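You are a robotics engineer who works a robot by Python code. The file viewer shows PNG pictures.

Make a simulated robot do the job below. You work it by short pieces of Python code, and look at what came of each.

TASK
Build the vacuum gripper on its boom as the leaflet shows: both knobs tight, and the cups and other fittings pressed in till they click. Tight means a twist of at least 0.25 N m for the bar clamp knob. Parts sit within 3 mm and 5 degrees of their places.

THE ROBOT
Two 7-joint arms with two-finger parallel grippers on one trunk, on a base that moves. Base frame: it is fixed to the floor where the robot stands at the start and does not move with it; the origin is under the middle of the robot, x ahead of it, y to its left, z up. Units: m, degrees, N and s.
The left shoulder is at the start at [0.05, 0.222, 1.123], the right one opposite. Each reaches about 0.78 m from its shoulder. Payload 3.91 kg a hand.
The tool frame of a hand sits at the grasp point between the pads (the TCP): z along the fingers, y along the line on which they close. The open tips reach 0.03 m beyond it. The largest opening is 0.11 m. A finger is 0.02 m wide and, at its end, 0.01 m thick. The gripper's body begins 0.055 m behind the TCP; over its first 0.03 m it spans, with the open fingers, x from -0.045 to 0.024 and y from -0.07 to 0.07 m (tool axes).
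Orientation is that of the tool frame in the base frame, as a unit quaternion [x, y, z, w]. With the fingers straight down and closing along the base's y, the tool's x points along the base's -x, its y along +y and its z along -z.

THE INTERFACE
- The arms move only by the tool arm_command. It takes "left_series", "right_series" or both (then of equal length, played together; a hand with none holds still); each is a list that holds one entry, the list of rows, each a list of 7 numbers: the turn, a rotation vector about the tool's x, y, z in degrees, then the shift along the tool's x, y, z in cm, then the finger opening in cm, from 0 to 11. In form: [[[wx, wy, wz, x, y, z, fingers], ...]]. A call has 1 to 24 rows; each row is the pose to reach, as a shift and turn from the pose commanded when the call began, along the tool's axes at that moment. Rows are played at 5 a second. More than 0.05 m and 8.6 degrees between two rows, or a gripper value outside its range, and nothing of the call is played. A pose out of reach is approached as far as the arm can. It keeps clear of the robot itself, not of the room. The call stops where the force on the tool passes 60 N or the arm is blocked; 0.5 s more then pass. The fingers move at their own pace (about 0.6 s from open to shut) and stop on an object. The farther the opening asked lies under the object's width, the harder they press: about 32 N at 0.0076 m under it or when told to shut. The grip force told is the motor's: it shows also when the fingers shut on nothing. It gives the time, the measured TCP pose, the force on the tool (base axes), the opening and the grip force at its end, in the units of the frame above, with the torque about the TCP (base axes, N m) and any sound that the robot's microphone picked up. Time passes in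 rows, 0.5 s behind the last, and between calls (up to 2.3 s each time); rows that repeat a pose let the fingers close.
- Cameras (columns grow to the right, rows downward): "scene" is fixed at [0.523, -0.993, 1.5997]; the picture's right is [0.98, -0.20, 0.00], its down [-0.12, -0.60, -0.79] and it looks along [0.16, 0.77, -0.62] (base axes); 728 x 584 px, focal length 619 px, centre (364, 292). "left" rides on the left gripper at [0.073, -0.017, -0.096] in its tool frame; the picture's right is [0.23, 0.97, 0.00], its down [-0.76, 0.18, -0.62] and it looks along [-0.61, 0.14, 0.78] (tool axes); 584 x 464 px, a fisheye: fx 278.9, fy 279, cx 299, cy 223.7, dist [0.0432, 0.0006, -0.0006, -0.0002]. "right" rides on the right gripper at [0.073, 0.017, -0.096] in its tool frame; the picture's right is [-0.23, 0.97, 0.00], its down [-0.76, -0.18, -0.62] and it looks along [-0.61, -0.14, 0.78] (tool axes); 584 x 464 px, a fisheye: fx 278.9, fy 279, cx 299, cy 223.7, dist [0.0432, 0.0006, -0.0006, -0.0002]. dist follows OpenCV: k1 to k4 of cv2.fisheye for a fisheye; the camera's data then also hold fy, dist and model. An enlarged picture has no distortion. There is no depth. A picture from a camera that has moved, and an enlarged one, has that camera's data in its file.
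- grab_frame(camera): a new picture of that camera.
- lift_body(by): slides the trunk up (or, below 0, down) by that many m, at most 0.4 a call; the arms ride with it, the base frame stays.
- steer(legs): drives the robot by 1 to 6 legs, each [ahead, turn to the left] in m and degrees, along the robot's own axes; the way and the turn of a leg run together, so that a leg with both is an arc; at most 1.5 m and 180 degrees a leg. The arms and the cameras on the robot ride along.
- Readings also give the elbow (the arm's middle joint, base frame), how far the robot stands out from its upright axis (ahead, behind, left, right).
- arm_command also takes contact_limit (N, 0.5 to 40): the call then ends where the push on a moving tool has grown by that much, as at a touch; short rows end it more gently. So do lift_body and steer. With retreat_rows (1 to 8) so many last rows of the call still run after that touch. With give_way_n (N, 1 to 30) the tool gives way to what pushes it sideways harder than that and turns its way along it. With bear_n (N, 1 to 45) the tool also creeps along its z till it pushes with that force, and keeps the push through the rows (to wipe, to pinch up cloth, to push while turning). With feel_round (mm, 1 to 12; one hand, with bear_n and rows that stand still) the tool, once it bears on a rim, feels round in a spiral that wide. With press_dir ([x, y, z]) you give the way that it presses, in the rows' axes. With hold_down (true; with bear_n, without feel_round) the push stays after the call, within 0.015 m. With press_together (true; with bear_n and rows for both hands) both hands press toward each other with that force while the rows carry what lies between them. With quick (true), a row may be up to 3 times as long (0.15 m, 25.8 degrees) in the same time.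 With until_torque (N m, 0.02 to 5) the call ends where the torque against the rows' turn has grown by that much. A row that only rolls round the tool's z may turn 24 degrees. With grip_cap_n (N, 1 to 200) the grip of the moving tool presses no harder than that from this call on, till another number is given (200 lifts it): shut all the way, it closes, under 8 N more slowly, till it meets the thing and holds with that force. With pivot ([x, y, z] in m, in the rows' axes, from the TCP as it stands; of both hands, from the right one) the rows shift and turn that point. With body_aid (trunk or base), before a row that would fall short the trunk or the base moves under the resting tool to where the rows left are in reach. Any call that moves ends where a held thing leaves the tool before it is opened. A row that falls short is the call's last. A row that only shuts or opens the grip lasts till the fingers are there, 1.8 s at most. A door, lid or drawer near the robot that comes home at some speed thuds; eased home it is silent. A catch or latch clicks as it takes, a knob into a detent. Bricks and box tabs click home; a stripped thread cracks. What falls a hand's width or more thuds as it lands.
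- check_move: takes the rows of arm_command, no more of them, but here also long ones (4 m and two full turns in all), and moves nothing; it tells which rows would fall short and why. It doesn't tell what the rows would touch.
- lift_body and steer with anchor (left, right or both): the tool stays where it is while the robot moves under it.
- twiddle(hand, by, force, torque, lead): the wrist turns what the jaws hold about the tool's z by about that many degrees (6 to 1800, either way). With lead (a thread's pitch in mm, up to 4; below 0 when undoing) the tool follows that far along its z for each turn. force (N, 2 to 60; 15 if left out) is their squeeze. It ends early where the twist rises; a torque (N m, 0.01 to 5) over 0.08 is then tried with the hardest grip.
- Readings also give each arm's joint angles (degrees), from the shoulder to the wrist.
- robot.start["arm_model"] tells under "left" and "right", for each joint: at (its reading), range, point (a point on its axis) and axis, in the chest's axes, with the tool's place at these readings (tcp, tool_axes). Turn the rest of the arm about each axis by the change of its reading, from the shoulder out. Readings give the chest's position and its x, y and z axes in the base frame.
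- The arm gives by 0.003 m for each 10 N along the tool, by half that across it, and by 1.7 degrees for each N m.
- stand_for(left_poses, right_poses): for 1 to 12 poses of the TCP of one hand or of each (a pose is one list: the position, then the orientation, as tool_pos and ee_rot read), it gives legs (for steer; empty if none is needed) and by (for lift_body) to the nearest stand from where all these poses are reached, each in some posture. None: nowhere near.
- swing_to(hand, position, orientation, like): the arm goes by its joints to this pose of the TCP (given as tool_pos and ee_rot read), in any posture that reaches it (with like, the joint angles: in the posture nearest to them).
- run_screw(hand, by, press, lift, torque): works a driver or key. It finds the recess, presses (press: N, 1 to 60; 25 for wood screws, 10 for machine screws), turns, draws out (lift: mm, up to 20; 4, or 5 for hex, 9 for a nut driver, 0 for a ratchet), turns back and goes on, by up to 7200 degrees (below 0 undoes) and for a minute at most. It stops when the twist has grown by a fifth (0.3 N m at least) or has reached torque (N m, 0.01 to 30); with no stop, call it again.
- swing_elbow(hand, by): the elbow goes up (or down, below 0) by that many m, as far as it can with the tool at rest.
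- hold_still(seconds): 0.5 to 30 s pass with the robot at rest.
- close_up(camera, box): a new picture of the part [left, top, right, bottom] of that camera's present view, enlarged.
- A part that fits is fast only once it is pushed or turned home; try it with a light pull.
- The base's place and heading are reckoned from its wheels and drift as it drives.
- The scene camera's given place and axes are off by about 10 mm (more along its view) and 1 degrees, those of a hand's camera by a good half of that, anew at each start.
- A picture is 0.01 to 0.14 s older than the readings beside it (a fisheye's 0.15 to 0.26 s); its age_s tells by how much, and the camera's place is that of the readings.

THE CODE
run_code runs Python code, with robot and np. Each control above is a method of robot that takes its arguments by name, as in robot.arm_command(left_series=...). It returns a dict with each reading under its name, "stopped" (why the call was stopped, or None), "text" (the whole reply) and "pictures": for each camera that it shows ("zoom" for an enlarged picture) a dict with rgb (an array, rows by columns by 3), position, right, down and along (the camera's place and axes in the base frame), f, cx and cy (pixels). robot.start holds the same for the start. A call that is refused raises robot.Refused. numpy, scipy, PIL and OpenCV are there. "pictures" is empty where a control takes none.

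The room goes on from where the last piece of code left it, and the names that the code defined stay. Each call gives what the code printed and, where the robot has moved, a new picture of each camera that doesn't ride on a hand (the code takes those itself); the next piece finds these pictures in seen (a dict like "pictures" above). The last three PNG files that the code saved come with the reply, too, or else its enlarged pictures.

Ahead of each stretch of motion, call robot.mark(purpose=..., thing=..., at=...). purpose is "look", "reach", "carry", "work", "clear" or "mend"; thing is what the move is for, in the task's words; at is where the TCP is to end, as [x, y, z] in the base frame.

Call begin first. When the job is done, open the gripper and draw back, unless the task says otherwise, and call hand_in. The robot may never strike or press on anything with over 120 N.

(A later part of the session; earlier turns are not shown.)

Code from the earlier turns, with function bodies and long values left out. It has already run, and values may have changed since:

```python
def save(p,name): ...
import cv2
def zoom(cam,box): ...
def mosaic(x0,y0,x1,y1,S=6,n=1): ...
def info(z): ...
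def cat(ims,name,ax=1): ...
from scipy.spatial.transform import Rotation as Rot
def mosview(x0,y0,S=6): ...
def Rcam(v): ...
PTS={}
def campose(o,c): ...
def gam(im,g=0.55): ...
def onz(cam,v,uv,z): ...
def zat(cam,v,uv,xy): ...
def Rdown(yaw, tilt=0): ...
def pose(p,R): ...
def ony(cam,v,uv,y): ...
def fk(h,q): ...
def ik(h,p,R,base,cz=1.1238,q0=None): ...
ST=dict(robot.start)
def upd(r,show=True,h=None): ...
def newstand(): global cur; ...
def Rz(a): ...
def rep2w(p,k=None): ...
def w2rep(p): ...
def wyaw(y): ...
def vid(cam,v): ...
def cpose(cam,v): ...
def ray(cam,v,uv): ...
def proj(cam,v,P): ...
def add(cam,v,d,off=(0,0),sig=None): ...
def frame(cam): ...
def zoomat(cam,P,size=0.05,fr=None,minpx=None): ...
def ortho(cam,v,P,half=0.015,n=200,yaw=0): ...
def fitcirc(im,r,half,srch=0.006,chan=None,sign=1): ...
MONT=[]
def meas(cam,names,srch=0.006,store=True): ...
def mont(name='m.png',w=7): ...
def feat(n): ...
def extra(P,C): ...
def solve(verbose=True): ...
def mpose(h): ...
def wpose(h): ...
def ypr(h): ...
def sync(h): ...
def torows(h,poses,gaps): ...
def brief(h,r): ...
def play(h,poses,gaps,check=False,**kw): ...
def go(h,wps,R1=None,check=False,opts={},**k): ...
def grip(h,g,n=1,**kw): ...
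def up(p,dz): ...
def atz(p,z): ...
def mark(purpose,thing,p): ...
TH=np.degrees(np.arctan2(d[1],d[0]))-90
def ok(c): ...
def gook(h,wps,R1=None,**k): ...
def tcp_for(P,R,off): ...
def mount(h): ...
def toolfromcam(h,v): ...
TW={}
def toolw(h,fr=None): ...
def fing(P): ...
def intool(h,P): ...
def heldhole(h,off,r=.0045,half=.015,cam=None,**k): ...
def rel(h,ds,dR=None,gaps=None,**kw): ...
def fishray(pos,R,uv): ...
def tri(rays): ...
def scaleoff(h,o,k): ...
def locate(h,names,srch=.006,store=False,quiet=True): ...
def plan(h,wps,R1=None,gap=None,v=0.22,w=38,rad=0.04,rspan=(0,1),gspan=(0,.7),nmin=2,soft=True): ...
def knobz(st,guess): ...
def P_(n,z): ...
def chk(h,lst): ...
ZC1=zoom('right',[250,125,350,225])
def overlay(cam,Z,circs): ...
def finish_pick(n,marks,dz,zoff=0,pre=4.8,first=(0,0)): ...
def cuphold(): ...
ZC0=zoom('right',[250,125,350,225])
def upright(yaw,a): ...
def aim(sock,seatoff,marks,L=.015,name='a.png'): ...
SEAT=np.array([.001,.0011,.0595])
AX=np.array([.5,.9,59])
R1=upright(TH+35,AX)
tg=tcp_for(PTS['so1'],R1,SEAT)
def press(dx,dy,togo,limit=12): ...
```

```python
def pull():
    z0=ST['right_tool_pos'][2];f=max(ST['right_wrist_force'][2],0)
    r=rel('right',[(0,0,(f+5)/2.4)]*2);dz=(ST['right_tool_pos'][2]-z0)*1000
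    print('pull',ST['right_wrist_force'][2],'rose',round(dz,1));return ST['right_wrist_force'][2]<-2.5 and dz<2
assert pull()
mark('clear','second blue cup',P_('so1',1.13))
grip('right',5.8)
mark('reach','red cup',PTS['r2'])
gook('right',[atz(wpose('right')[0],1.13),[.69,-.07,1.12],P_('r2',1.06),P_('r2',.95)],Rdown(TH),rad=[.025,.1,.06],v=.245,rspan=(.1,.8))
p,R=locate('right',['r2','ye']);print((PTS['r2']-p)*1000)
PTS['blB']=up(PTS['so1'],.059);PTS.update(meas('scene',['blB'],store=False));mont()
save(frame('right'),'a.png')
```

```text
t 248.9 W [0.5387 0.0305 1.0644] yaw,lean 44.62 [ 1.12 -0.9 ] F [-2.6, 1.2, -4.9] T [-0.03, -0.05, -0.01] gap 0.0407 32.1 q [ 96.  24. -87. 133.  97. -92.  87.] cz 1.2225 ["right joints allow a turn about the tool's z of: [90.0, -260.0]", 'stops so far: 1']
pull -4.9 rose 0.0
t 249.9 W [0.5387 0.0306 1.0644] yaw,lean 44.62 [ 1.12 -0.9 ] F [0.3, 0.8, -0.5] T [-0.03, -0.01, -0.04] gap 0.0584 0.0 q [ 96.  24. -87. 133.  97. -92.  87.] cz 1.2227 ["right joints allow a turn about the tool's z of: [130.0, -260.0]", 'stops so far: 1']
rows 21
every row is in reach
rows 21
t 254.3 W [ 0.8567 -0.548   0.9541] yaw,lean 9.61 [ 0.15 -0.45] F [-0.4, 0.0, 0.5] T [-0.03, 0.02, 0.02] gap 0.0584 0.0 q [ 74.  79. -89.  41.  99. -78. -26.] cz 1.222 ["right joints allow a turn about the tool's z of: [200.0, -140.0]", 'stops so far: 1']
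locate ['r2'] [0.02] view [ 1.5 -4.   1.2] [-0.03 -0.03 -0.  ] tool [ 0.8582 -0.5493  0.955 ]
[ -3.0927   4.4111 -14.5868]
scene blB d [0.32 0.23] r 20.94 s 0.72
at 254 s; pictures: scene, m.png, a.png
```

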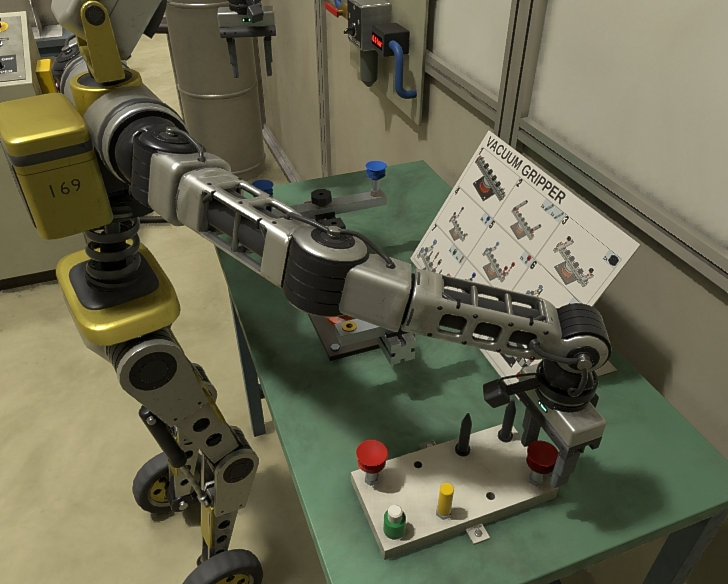

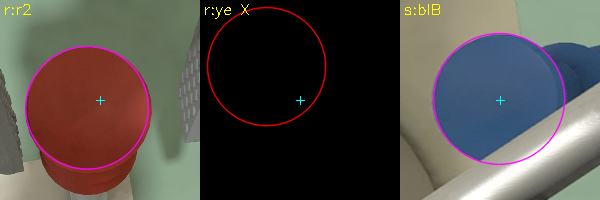

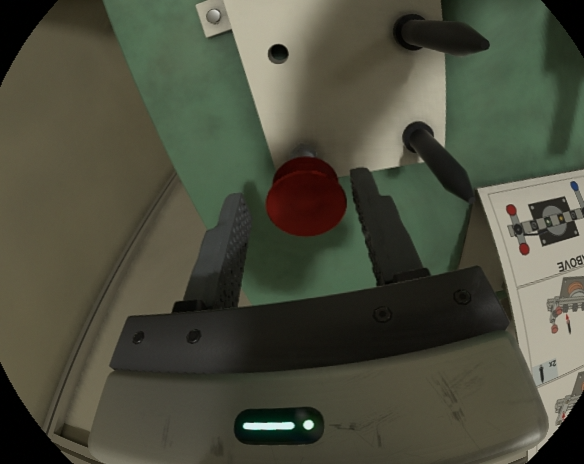

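```python
zT=PTS['r2'][2]-.059
for n in ['bl1','bl2','r1','r2','p1','p2','ye','gr']: PTS['so_'+n]=atz(PTS[n],zT)
print(meas('scene',['so_bl1','so_bl2'],store=False))
finish_pick('r2',['r2','so_bl2'],10,first=(-.6,1.5))
HC=cuphold();locate('right',['so_bl2','r2']);SEAT=intool('right',PTS['so_r2']);print(SEAT*1000);mont()
ZC2=zoom('right',[250,125,350,225]);cat([ZC0,ZC2],'b.png')
```

```text
scene so_bl1 d [-0.01 -0.05] r 6.15 s 1.56
scene so_bl2 d [-0.07  0.05] r 6.15 s 1.56
{'so_bl1': array([ 0.7039, -0.489 ,  0.8814]), 'so_bl2': array([ 0.786 , -0.5564,  0.8814])}
t 255.2 W [ 0.8569 -0.5461  0.9437] yaw,lean 9.61 [ 0.15 -0.45] F [-0.3, -0.3, 0.1] T [0.02, 0.02, -0.01] gap 0.0584 0.0 q [ 72.  78. -89.  41. 100. -76. -27.] cz 1.222 ["right joints allow a turn about the tool's z of: [200.0, -140.0]", 'stops so far: 1']
locate ['r2'] [0.01] view [-1.1 -2.2 -0.8] [ 0.02 -0.02  0.  ] tool [ 0.8566 -0.5469  0.9428]
to go [-1.4418  1.9846 -2.4143]
t 256.0 W [ 0.8558 -0.5442  0.9422] yaw,lean 9.49 [ 0.51 -0.53] F [0.9, -0.2, 2.7] T [-0.03, -0.04, 0.01] gap 0.0405 32.1 q [ 72.  79. -89.  42. 100. -76. -26.] cz 1.2221 ["right joints allow a turn about the tool's z of: [190.0, -140.0]", 'stops so far: 1']
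held right [ 1.04  0.7  -0.01] r 19.88 s 0.79
rim [-3.746  -0.3133  5.69  ]
locate ['r2'] [0.01] view [-0.8 -1.1 -0.7] [ 0.01 -0.02  0.  ] tool [ 0.8548 -0.5448  0.9429]
[-0.0106  0.4332 61.5156]
at 256 s; pictures: scene, m.png, b.png
```

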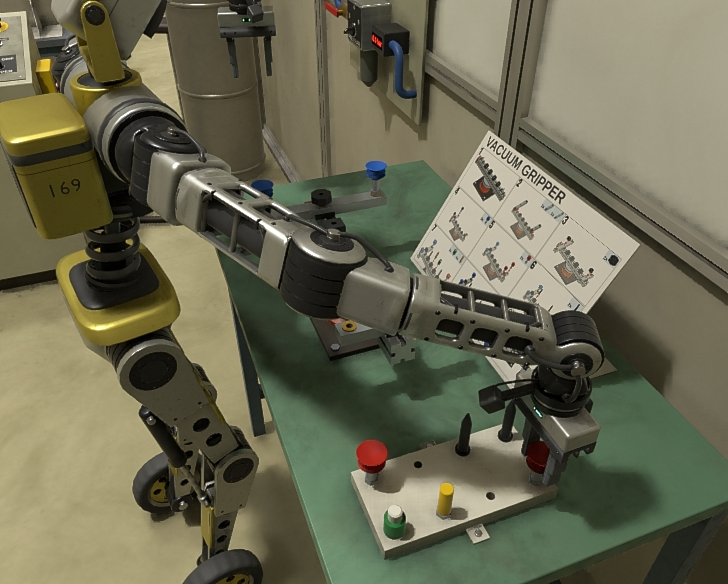

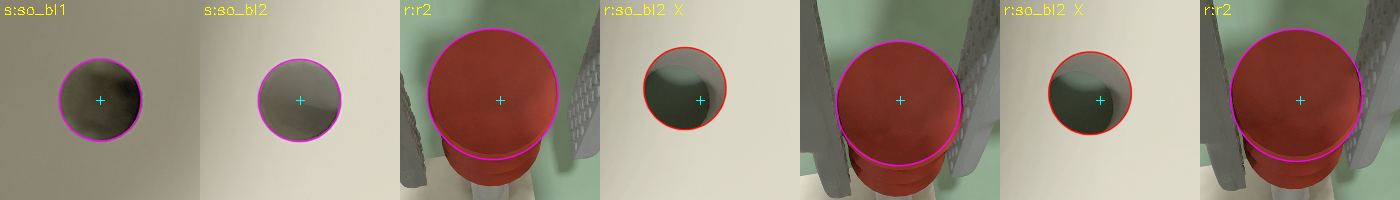

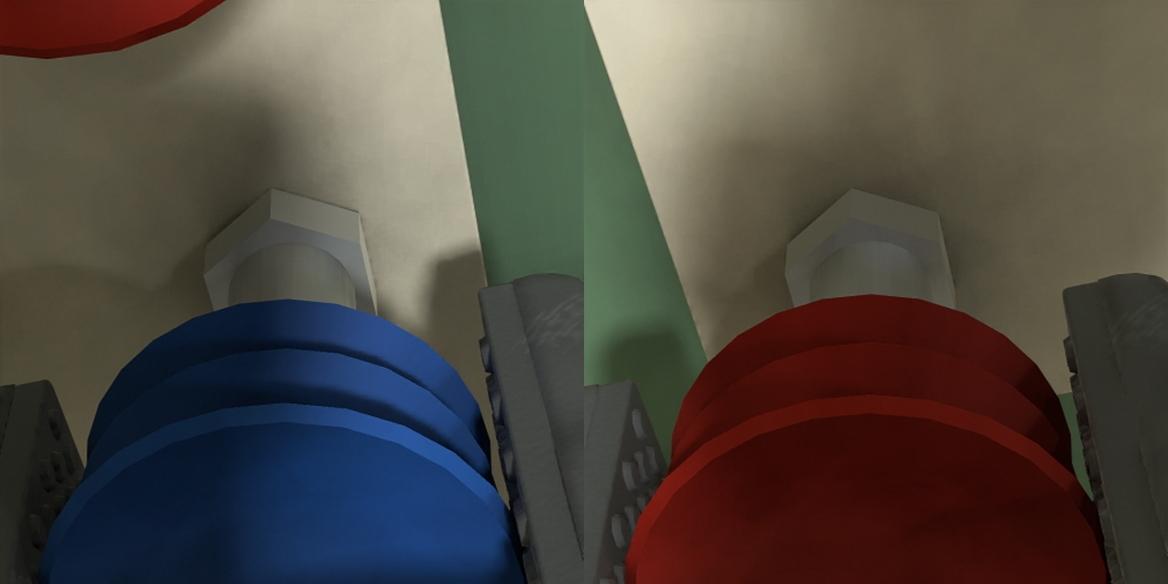

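```python
_feat=feat
def feat(n): return dict(r=.00615,half=.016) if n[:3]=='so_' else _feat(n)
SEAT=np.array([.0004,.0011,.061]);AX=np.array([.3,.9,59])
R1=upright(TH,AX);tg=tcp_for(PTS['so4'],R1,SEAT)
mark('carry','red cup',tg)
gook('right',[atz(wpose('right')[0],1.115),atz(tg,1.112),up(tg,.027)],R1,rad=[.07,.02],v=.19,rspan=(.2,.9))
e=aim('so4',SEAT,['so4','kk2','b4','b3','b2']);mont();save(frame('right'),'b.png')
```

```text
rows 15
every row is in reach
rows 15
t 259.4 W [ 0.7805 -0.296   1.0931] yaw,lean 9.49 [ 0.68 -1.21] F [0.3, -0.5, 0.4] T [0.0, -0.02, 0.01] gap 0.0405 31.8 q [  85.   87.  -74.  108.   92. -102.   33.] cz 1.222 ["right joints allow a turn about the tool's z of: [140.0, -200.0]", 'stops so far: 1']
locate ['so4', 'kk2', 'b4', 'b3', 'b2'] [0.07 0.11 0.12 0.07 0.09] view [-0.5 -2.1  0.6] [ 0.02 -0.06  0.11] tool [ 0.7809 -0.2975  1.0942]
tip - socket [ 0.81 -3.26 13.37] lean [ 0.3  -0.36]
at 259 s; pictures: scene, a.png, m.png, b.png
```

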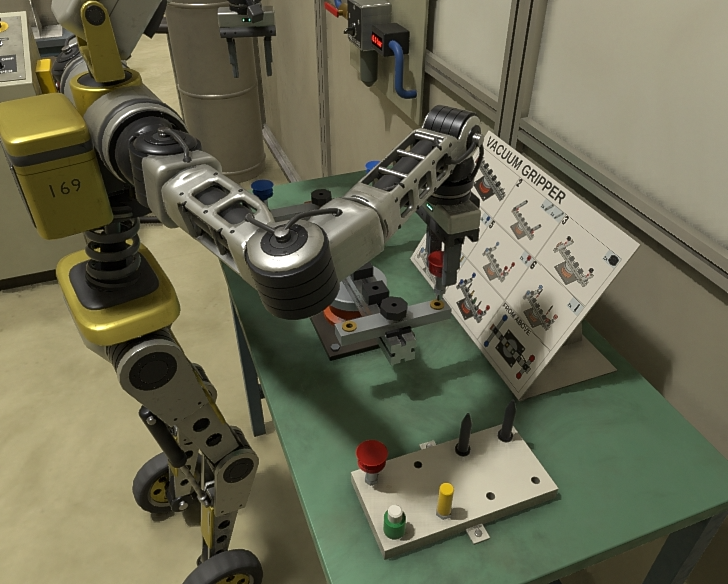

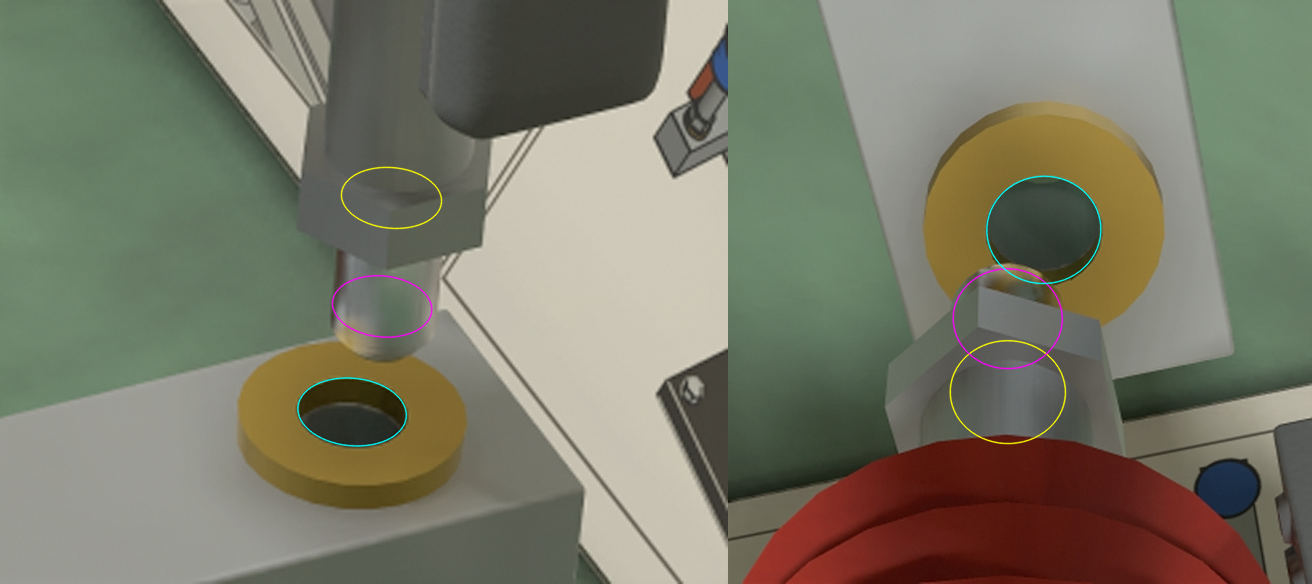

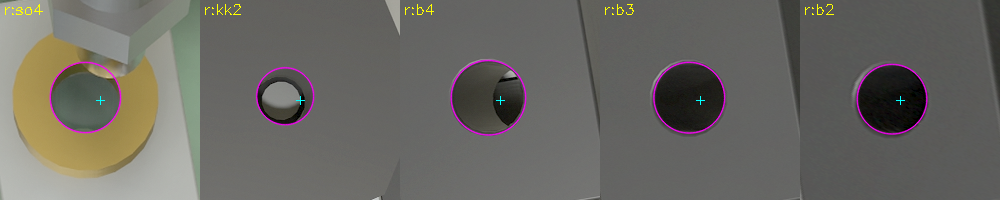

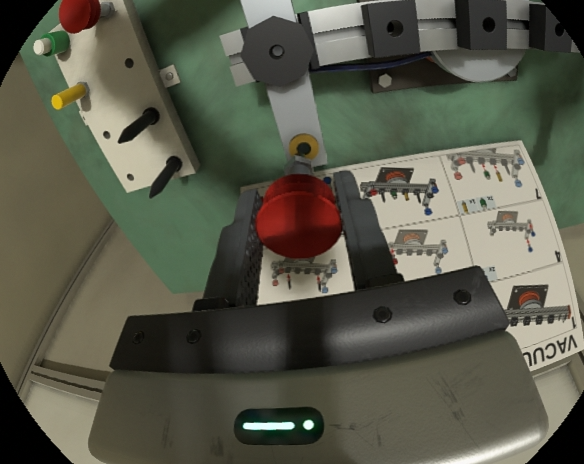

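```python
SEAT=np.array([.0001,.0014,.0615])
rel('right',[(-1.0,2.5,-4),(-1.0,2.5,-7)])
e=aim('so4',SEAT,['so4','kk2','b4','b3','b2']);MONT.clear()
```

```text
t 260.1 W [ 0.7798 -0.2934  1.0855] yaw,lean 9.49 [ 0.68 -1.21] F [0.2, 0.1, -0.1] T [-0.01, 0.02, 0.01] gap 0.0405 31.7 q [  84.   87.  -74.  108.   92. -100.   33.] cz 1.222 ["right joints allow a turn about the tool's z of: [130.0, -200.0]", 'stops so far: 1']
locate ['so4', 'kk2', 'b4', 'b3', 'b2'] [0.05 0.14 0.19 0.04 0.06] view [-0.4 -2.2  2.9] [ 0.01 -0.09  0.17] tool [ 0.7793 -0.295   1.0897]
tip - socket [-0.6  -0.33  8.44] lean [ 0.25 -0.34]
at 260 s; pictures: scene, a.png
```

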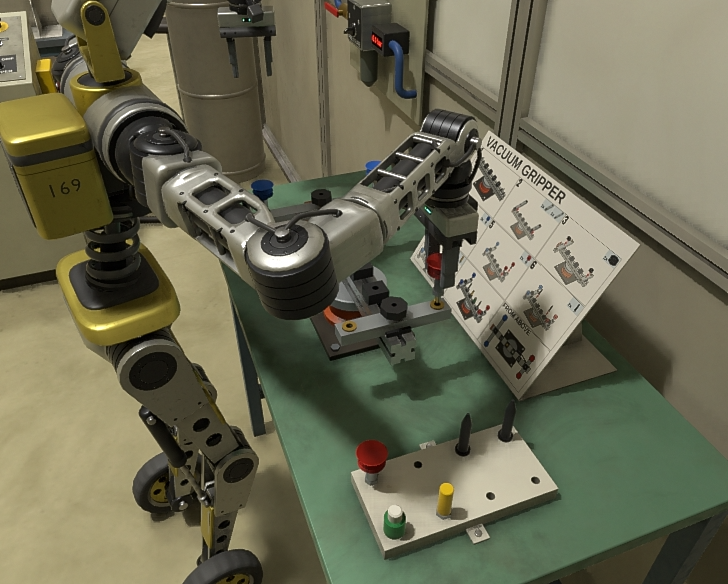

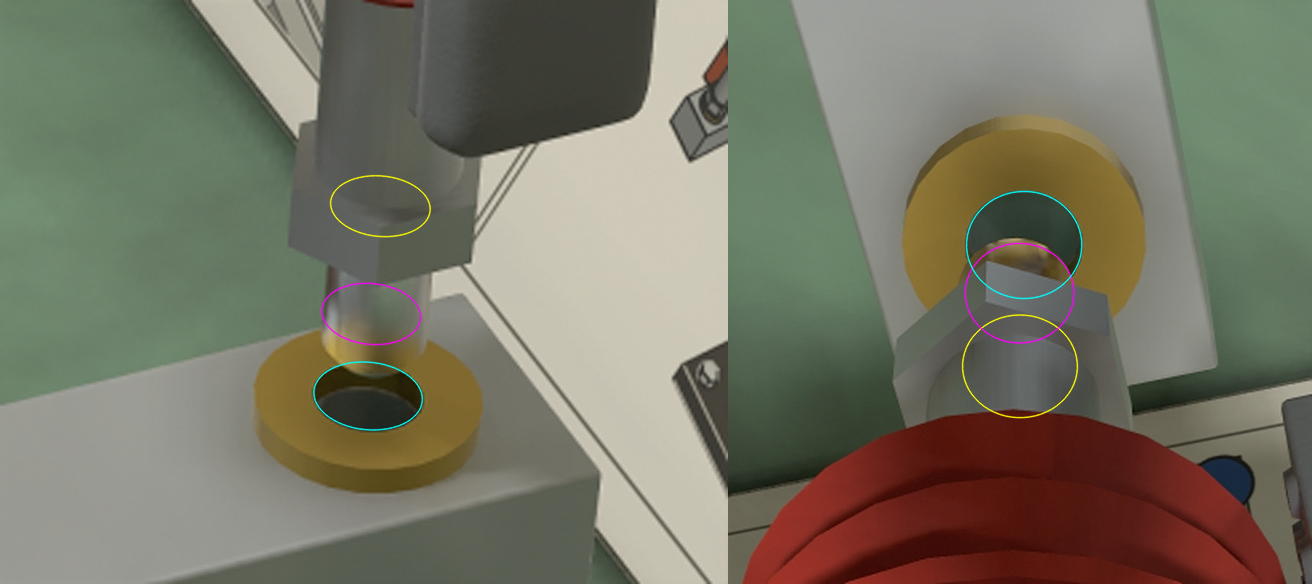

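```python
mark('work','red cup',tg)
r=press(.1,.25,21)
if 'snap' in r['text']: print(pull())
e=aim('so4',SEAT,['kk2','b4','b3','b2']);MONT.clear()
```

```text
t 262.3 W [ 0.7813 -0.2936  1.0656] yaw,lean 9.6 [ 0.89 -0.96] F [1.6, -2.4, 5.7] T [0.33, 0.17, 0.04] gap 0.0405 31.7 q [ 82.  88. -75. 109.  91. -96.  33.] cz 1.2222 ["right joints allow a turn about the tool's z of: [130.0, -200.0]", 'heard: snap', 'stops so far: 1']
t 262.8 W [ 0.7813 -0.2936  1.0656] yaw,lean 9.6 [ 0.89 -0.96] F [2.3, -0.5, -4.7] T [0.25, -0.02, 0.04] gap 0.0405 31.7 q [ 82.  88. -75. 109.  91. -96.  33.] cz 1.2221 ["right joints allow a turn about the tool's z of: [130.0, -200.0]", 'stops so far: 1']
pull -4.7 rose 0.0
True
locate ['kk2', 'b4', 'b3', 'b2'] [0.06 0.08 0.06 0.06] view [-1.1 -0.6  0.5] [-0.   -0.07  0.06] tool [ 0.7805 -0.2946  1.0663]
tip - socket [  0.72   0.34 -14.98] lean [ 0.4  -0.14]
at 263 s; pictures: scene, a.png
```

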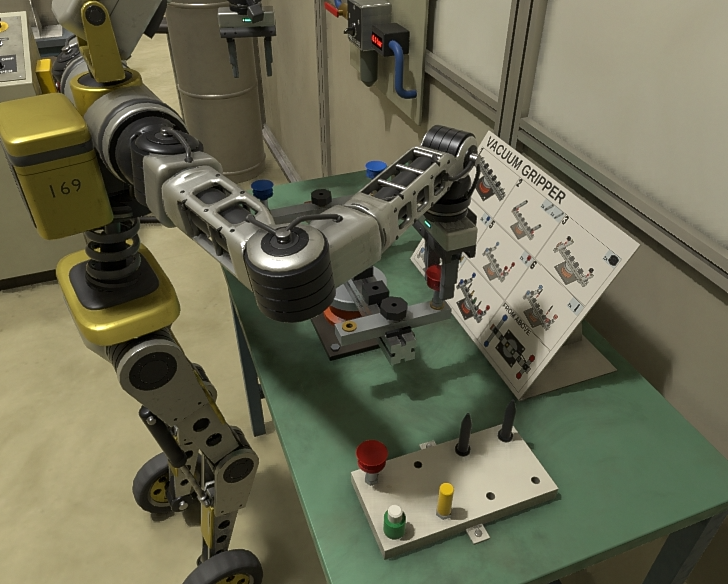

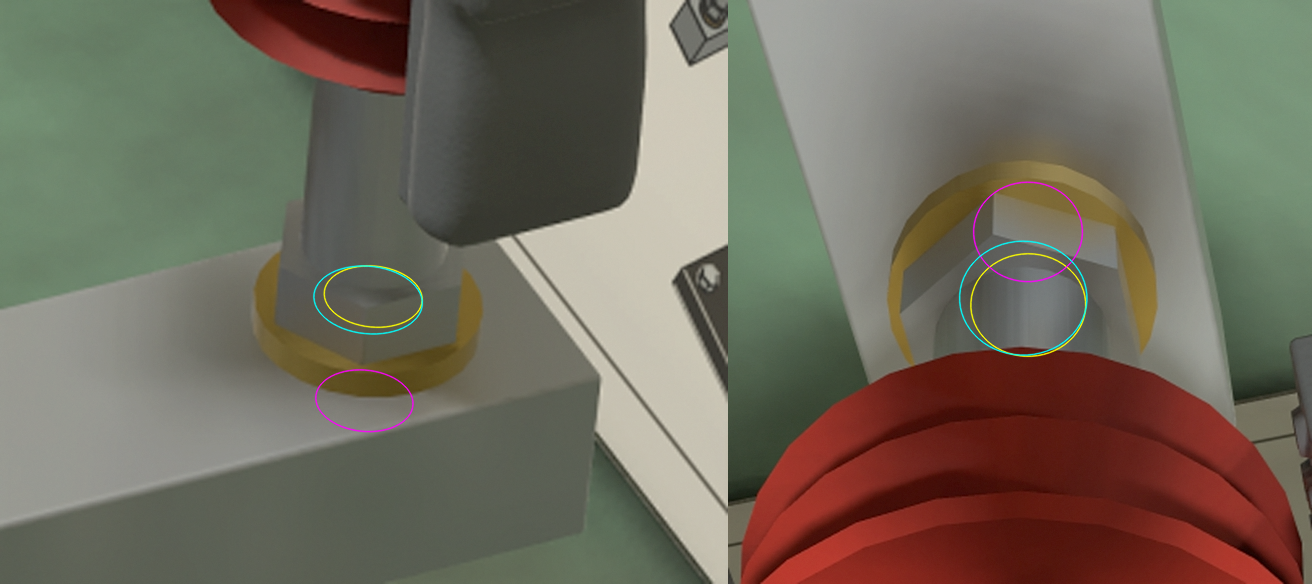

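```python
mark('clear','red cup',P_('so4',1.13))
grip('right',5.8)
mark('reach','second red cup',PTS['r1'])
gook('right',[atz(wpose('right')[0],1.135),P_('r1',1.05),P_('r1',.95)],Rdown(TH),rad=[.025,.06],v=.2,rspan=(.15,.8))
p,R=locate('right',['r1','ye','gr']);d=(PTS['r1']-p)*1000;print(d);MONT.clear()
finish_pick('r1',['r1','ye','gr'],10,first=d[:2]*.4)
p,R=locate('right',['ye','gr','so_bl2']);SEAT=intool('right',PTS['so_r1']);print(SEAT*1000,R.inv().apply([0,0,-59]));mont()
ZC3=zoom('right',[250,125,350,225]);cat([ZC2,ZC3],'b.png')
```

```text
t 263.8 W [ 0.7806 -0.2937  1.066 ] yaw,lean 9.6 [ 0.89 -0.96] F [-0.1, 0.1, 0.3] T [0.01, -0.01, 0.0] gap 0.0584 0.0 q [ 82.  88. -75. 109.  91. -96.  33.] cz 1.2228 ["right joints allow a turn about the tool's z of: [130.0, -200.0]", 'stops so far: 1']
rows 14
every row is in reach
rows 14
t 267.0 W [ 0.6351 -0.5031  0.9502] yaw,lean 9.72 [ 0.03 -0.34] F [-0.4, 0.5, -0.5] T [0.01, 0.0, -0.01] gap 0.0584 0.0 q [  88.  126. -106.  108.   85.  -74.   -6.] cz 1.2244 ["right joints allow a turn about the tool's z of: [180.0, -160.0]", 'stops so far: 1']
locate ['r1', 'gr'] [0.17 0.2 ] view [ 0.1 -0.5  2.1] [ 0.04 -0.03  0.26] tool [ 0.6355 -0.5027  0.9517]
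[ -0.5694   2.4103 -11.3413]
t 267.6 W [ 0.6355 -0.5001  0.9412] yaw,lean 9.72 [ 0.04 -0.46] F [0.2, 0.5, 0.5] T [0.01, -0.03, -0.01] gap 0.0584 0.1 q [  89.  126. -107.  107.   85.  -72.   -6.] cz 1.2244 ["right joints allow a turn about the tool's z of: [180.0, -160.0]", 'stops so far: 1']
locate ['r1', 'gr'] [0.14 0.18] view [-2.1 -1.1  2.4] [ 0.05 -0.04  0.22] tool [ 0.6348 -0.5026  0.9428]
to go [ 0.1209  2.2362 -2.4472]
t 268.5 W [ 0.6364 -0.5005  0.9407] yaw,lean 9.72 [ 0.27 -0.44] F [1.2, -1.2, 3.3] T [-0.07, 0.0, 0.0] gap 0.0402 32.2 q [  88.  126. -107.  107.   85.  -72.   -6.] cz 1.2244 ["right joints allow a turn about the tool's z of: [180.0, -160.0]", 'stops so far: 1']
locate ['gr'] [0.01] view [-0.8 -1.4  0.3] [ 0.01 -0.03  0.  ] tool [ 0.6354 -0.5004  0.9414]
[ 0.6792  0.5824 60.0244] [ 0.2002  0.4676 58.9978]
at 269 s; pictures: scene, m.png, b.png
```

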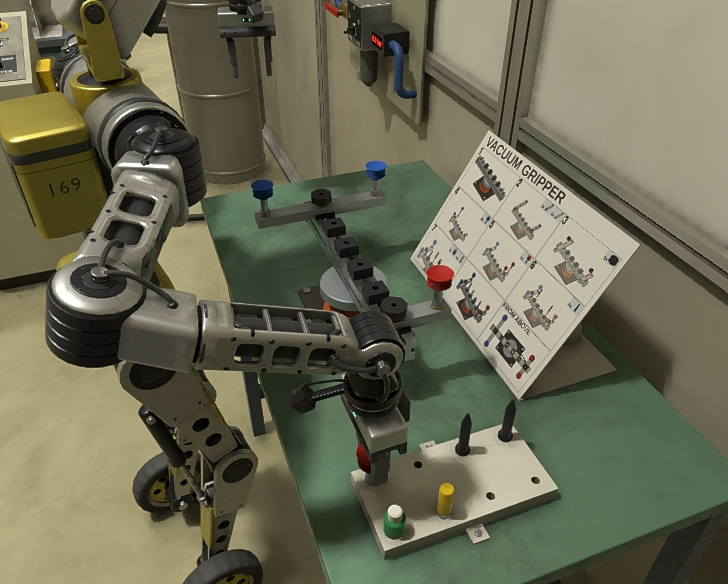

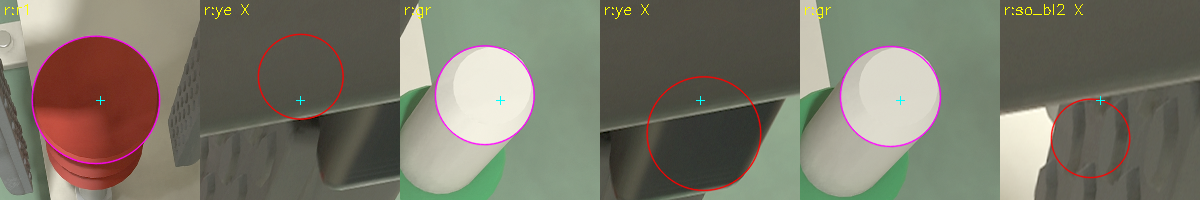

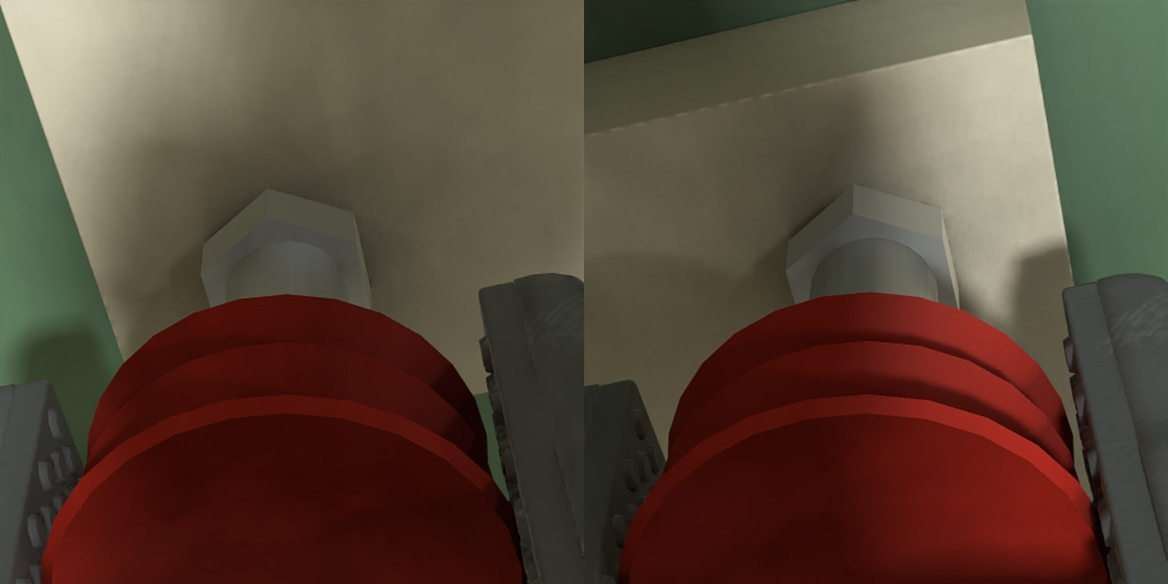

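```python
SEAT=np.array([.0010,.0015,.0604]);AX=np.array([.4,1.0,59])
R1=upright(TH,AX);tg=tcp_for(PTS['so3'],R1,SEAT)
mark('carry','second red cup',tg)
t2=tg+[0,.001,0]
gook('right',[atz(wpose('right')[0],1.115),atz(t2,1.112),up(t2,.027)],R1,rad=[.07,.02],v=.19,rspan=(.2,.9))
e=aim('so3',SEAT,['so3','b4','b3','b2','so_r1']);mont();save(frame('right'),'b.png')
```

```text
rows 13
every row is in reach
rows 13
t 271.6 W [ 0.6389 -0.3172  1.0936] yaw,lean 9.6 [ 0.93 -1.41] F [0.5, 0.3, -1.9] T [-0.01, -0.02, -0.02] gap 0.0402 31.5 q [ 77. 115. -65. 137. 102. -95.  35.] cz 1.2205 ["right joints allow a turn about the tool's z of: [140.0, -200.0]", 'stops so far: 1']
locate ['so3', 'b4', 'b3', 'b2', 'so_r1'] [0.03 0.04 0.04 0.07 0.04] view [ 0.3 -1.3 -0.4] [ 0.   -0.06  0.05] tool [ 0.6395 -0.3185  1.0932]
tip - socket [ 0.81 -0.12 12.96] lean [ 0.36 -0.36]
at 272 s; pictures: scene, a.png, m.png, b.png
```

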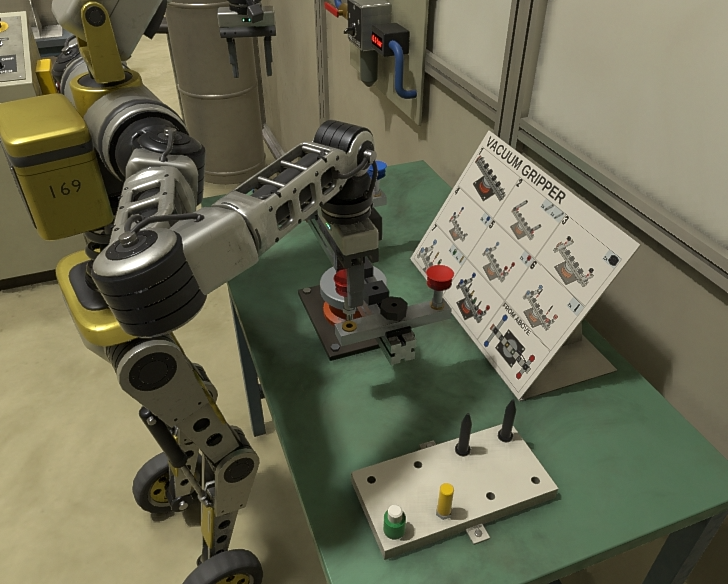

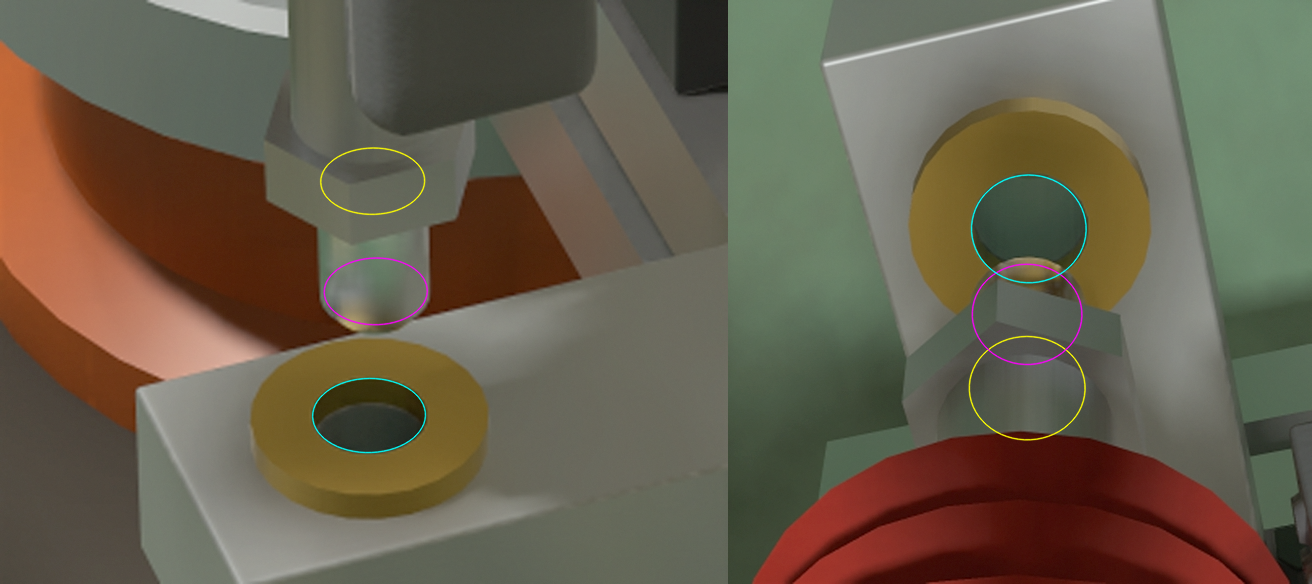

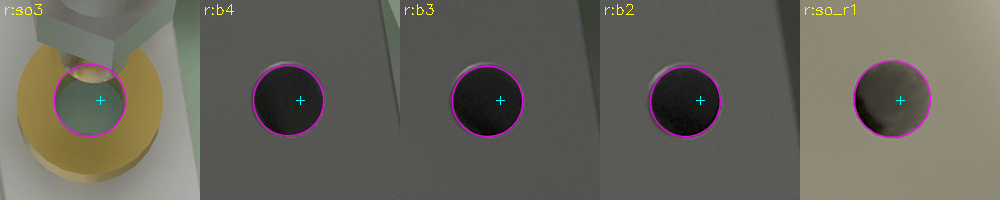

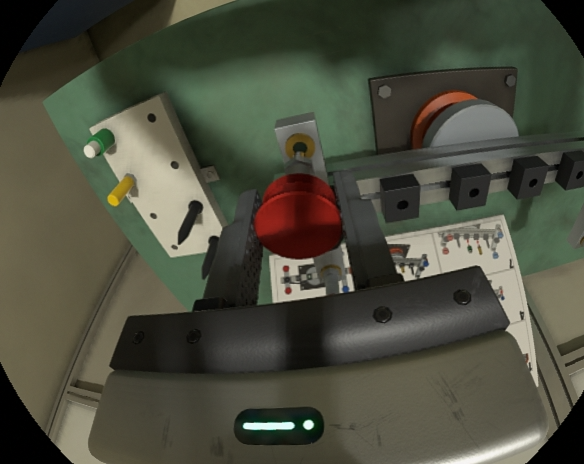

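```python
mark('work','second red cup',tg)
r=press(-.6,.1,27.5)
if 'snap' in r['text']: print(pull())
e=aim('so3',SEAT,['b4','b3','b2','so_r1']);MONT.clear()
ims=[]
for n,cs in [('p2',[(0,.0105),(.005,.0105),(.005,.007),(.061,.007),(.0775,.002)]),('ye',[(0,.011),(.005,.009),(.052,.009)]),('gr',[(0,.013),(.03,.013),(.042,.009)])]:
    B=PTS['so_'+n];ims.append(cv2.resize(overlay('scene',zoomat('scene',up(B,.035),.11),[(up(B,z),r_,(255,0,255)) for z,r_ in cs])[:,150:580],None,fx=1,fy=1))
cat(ims,'b.png')
```

```text
t 274.4 W [ 0.638  -0.3173  1.0646] yaw,lean 9.49 [ 0.92 -1.42] F [0.7, 3.2, 2.7] T [0.14, 0.02, -0.02] gap 0.0407 32.0 q [ 75. 116. -71. 138.  97. -89.  35.] cz 1.2222 ["right joints allow a turn about the tool's z of: [140.0, -200.0]", 'heard: snap', 'stops so far: 1']
t 274.8 W [ 0.638  -0.3173  1.0646] yaw,lean 9.49 [ 0.92 -1.3 ] F [1.5, 2.5, -5.9] T [0.09, 0.0, -0.01] gap 0.0403 32.4 q [ 75. 116. -71. 138.  97. -89.  35.] cz 1.2208 ["right joints allow a turn about the tool's z of: [140.0, -200.0]", 'stops so far: 1']
pull -5.9 rose 0.0
True
locate ['b4', 'b3', 'b2', 'so_r1'] [0.06 0.02 0.02 0.08] view [-0.4 -1.   0.1] [ 0.04 -0.02  0.18] tool [ 0.64   -0.3182  1.0639]
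tip - socket [  1.15   0.32 -16.34] lean [ 0.26 -0.26]
at 275 s; pictures: scene, a.png, b.png
```

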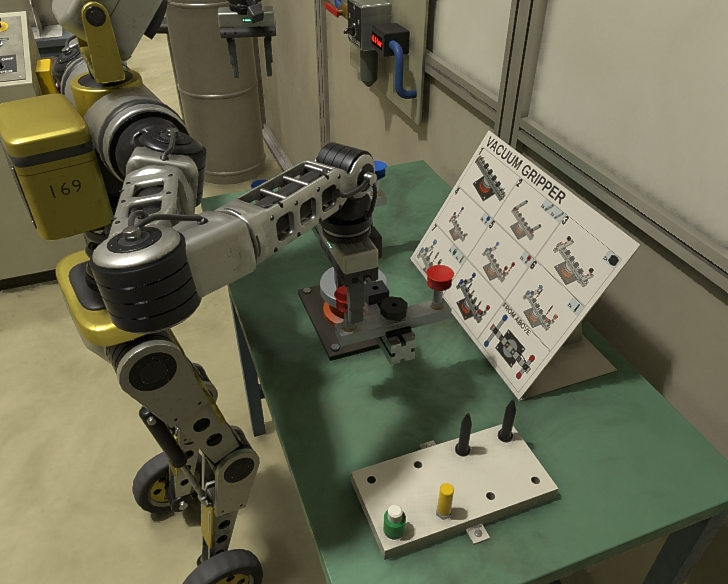

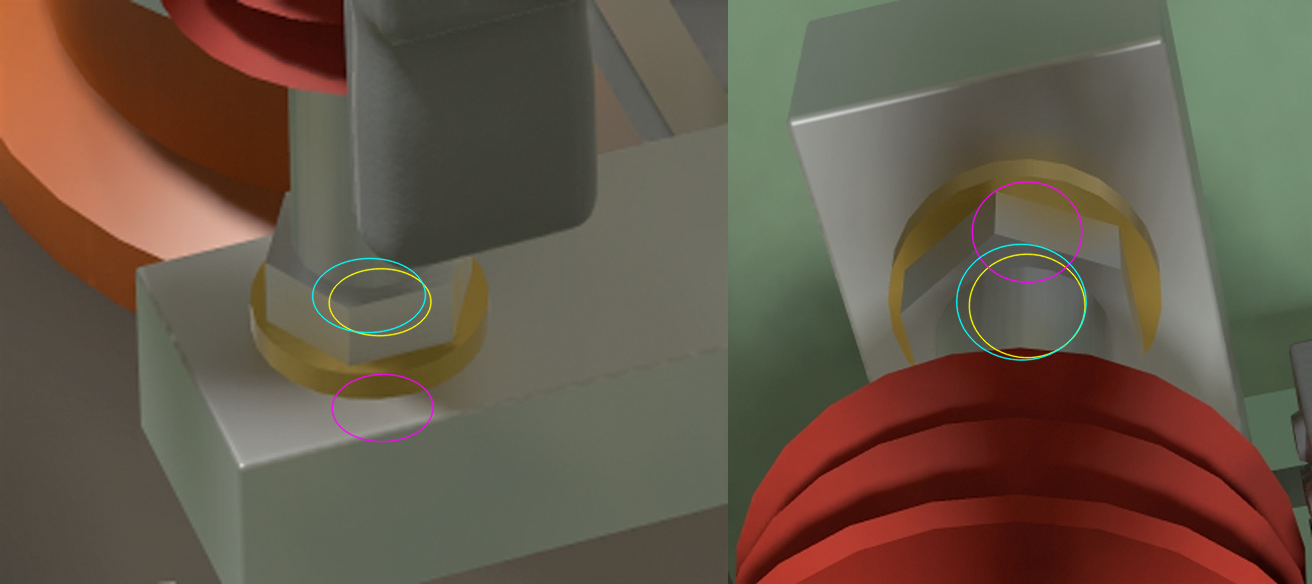

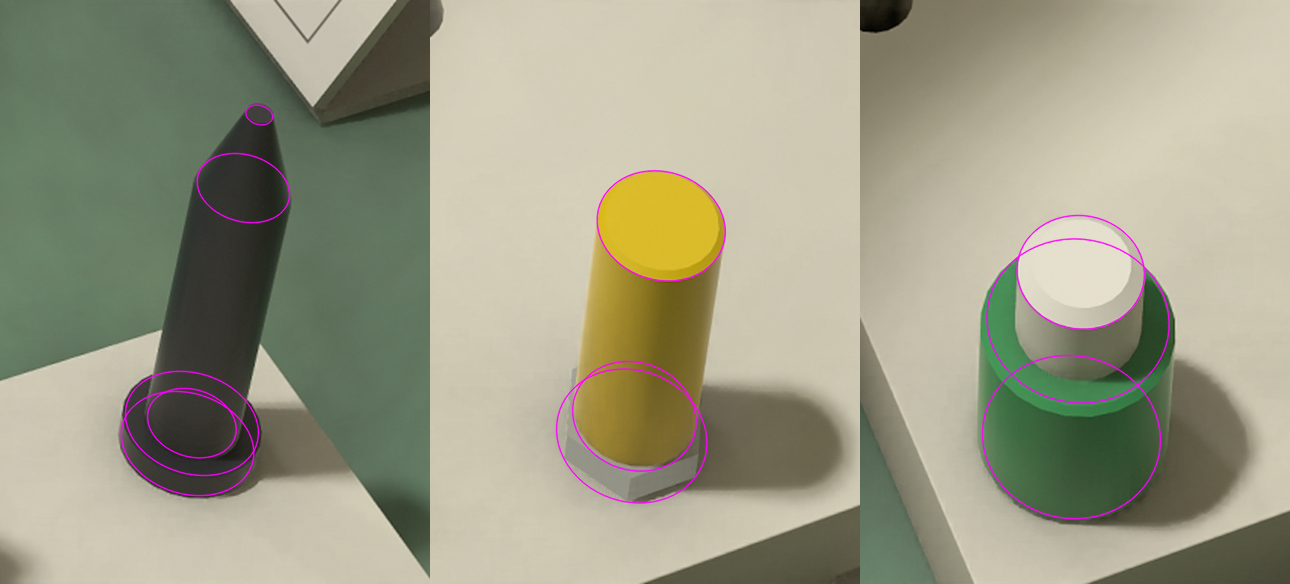

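```python
PTS['r1A']=up(PTS['so3'],.059);PTS['r2A']=up(PTS['so4'],.059)
mark('clear','second red cup',P_('so3',1.13))
grip('right',5.8)
G=up(PTS['so_p1'],.052)
mark('reach','pin',G)
gook('right',[atz(wpose('right')[0],1.135),atz(G,1.06),up(G,.01)],Rdown(TH),gap=3.6,gspan=(.25,.6),rad=[.025,.05],v=.2,rspan=(.15,.8))
MK=['so_bl1','so_bl2','so_r2','ye']
p,R=locate('right',MK);d=(G-p)*1000;print(d);MONT.clear()
finish_pick('so_p1',MK,10,zoff=.052,pre=2.2,first=d[:2]*.4)
p,R=locate('right',MK);SEAT=intool('right',PTS['so_p1']);AX=R.inv().apply([0,0,-59]);print(SEAT*1000,AX);mont()
def showheld(B,cs,name='b.png'):
    cs=[(up(B,z),r_,(255,0,255)) for z,r_ in cs]
    cat([overlay('scene',zoomat('scene',up(B,.02),.1),cs),overlay('right',zoomat('right',up(B,.035),.07),cs)],name)
showheld(PTS['so_p1'],[(0,.011),(.005,.011),(.06,.007),(.0775,.002)])
```

```text
t 275.8 W [ 0.6381 -0.3173  1.0646] yaw,lean 9.49 [ 0.92 -1.42] F [-0.3, 0.8, 0.3] T [-0.01, -0.02, -0.02] gap 0.0586 0.1 q [ 75. 116. -71. 138.  97. -89.  35.] cz 1.221 ["right joints allow a turn about the tool's z of: [140.0, -200.0]", 'stops so far: 1']
rows 14
every row is in reach
rows 14
t 278.9 W [ 0.7748 -0.4788  0.9448] yaw,lean 9.38 [ 0.4  -0.66] F [-0.7, 0.1, -0.1] T [0.0, 0.02, -0.02] gap 0.0372 0.1 q [ 63.  99. -84.  85.  96. -69.  -2.] cz 1.2211 ["right joints allow a turn about the tool's z of: [170.0, -170.0]", 'stops so far: 1']
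locate ['so_bl1', 'so_bl2', 'ye'] [0.04 0.14 0.06] view [-0.9 -1.8  1.3] [-0.05 -0.12  0.03] tool [ 0.7744 -0.479   0.9462]
[ -1.3926   1.6785 -12.745 ]
t 279.8 W [ 0.7746 -0.4788  0.9349] yaw,lean 9.38 [ 0.4  -0.66] F [0.8, 0.0, 0.4] T [0.01, 0.0, -0.01] gap 0.0372 0.1 q [ 62.  99. -86.  85.  96. -67.  -2.] cz 1.2211 ["right joints allow a turn about the tool's z of: [170.0, -170.0]", 'stops so far: 1']
locate ['so_bl1', 'so_bl2', 'ye'] [0.04 0.13 0.06] view [-0.3 -1.5  1.1] [-0.09 -0.13  0.07] tool [ 0.774  -0.479   0.9359]
to go [-1.0511  1.7676 -2.5019]
t 280.7 W [ 0.7726 -0.4784  0.9354] yaw,lean 9.38 [ 0.63 -0.64] F [0.8, -0.7, 3.4] T [0.04, -0.03, -0.01] gap 0.0143 31.8 q [ 62.  99. -86.  85.  96. -67.  -2.] cz 1.2211 ["right joints allow a turn about the tool's z of: [170.0, -170.0]", 'stops so far: 1']
locate ['so_bl1', 'so_bl2', 'so_r2', 'ye'] [0.04 0.11 0.02 0.07] view [-0.8  0.1 -1.1] [-0.01 -0.07  0.04] tool [ 0.7735 -0.4779  0.9354]
[ 0.7389  1.4284 54.0134] [ 0.3775  0.7884 58.9935]
at 281 s; pictures: scene, m.png, b.png
```

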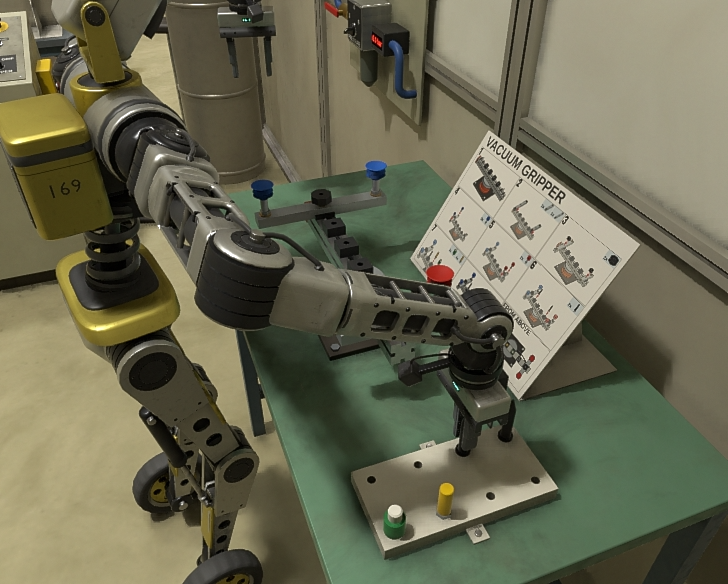

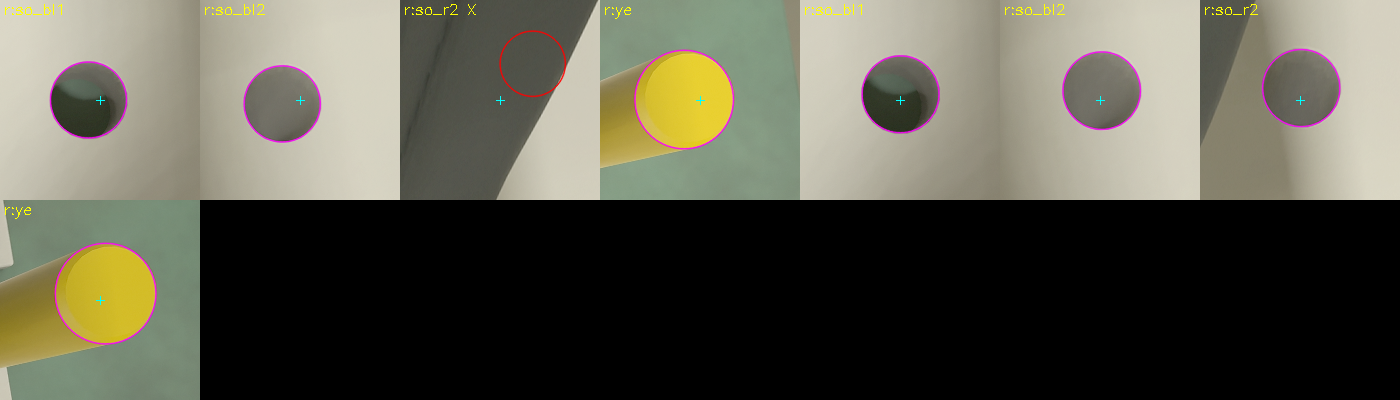

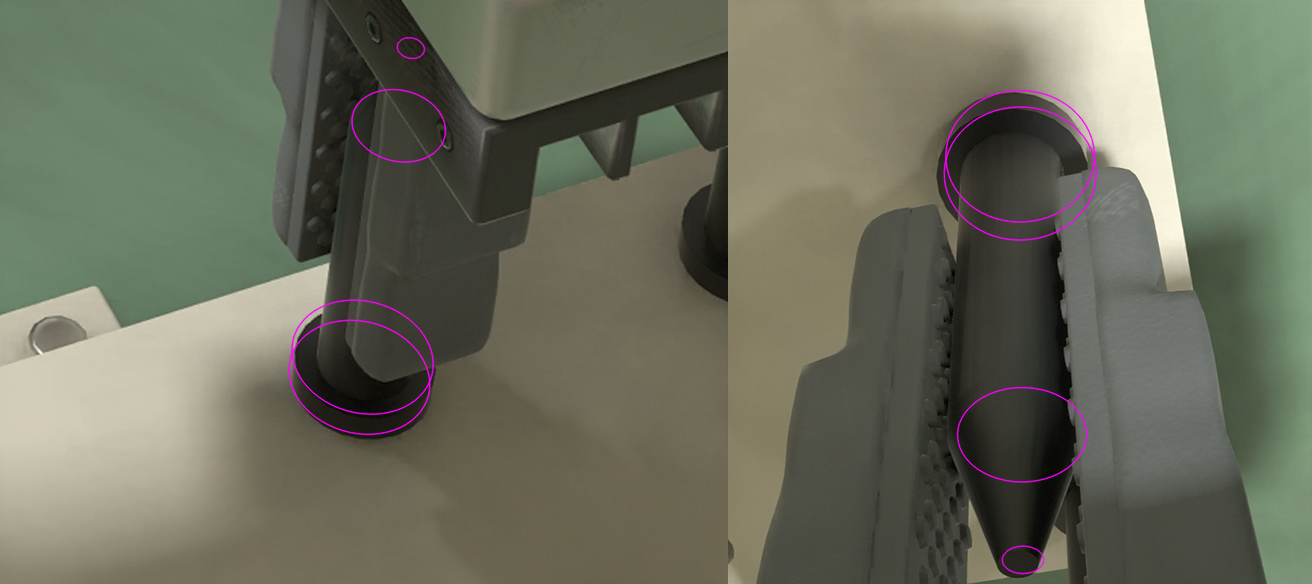

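```python
SEAT=np.array([.0007,.0001,.054]);AX=np.array([.7,0,59])
R1=upright(TH,AX);tg=tcp_for(PTS['b1'],R1,SEAT)
mark('carry','pin',tg)
t2=tg+[-.0005,.001,0]
gook('right',[atz(wpose('right')[0],1.145),[.70,-.24,1.145],atz(t2,1.115),up(t2,.027)],R1,rad=[.08,.05,.025],v=.22,rspan=(.2,.9))
e=aim('b1',SEAT,['b1','b2','b3','b4','kk1']);mont();save(frame('right'),'b.png')
```

```text
rows 20
every row is in reach
rows 20
t 285.0 W [ 0.6623 -0.0234  1.0805] yaw,lean 9.38 [ 0.71 -0.29] F [0.7, 0.1, -1.1] T [-0.04, 0.0, 0.0] gap 0.0143 32.1 q [  89.   45.  -78.  124.   95. -101.   92.] cz 1.2184 ["right joints allow a turn about the tool's z of: [80.0, -260.0]", 'stops so far: 1']
locate ['b2', 'b3', 'b4', 'kk1'] [0.06 0.08 0.03 0.07] view [-1.8 -1.6  1. ] [ 0.05 -0.12  0.17] tool [ 0.6622 -0.0251  1.0814]
tip - socket [ 0.02 -0.36 10.88] lean [ 0.03 -0.36]
at 285 s; pictures: scene, a.png, m.png, b.png
```

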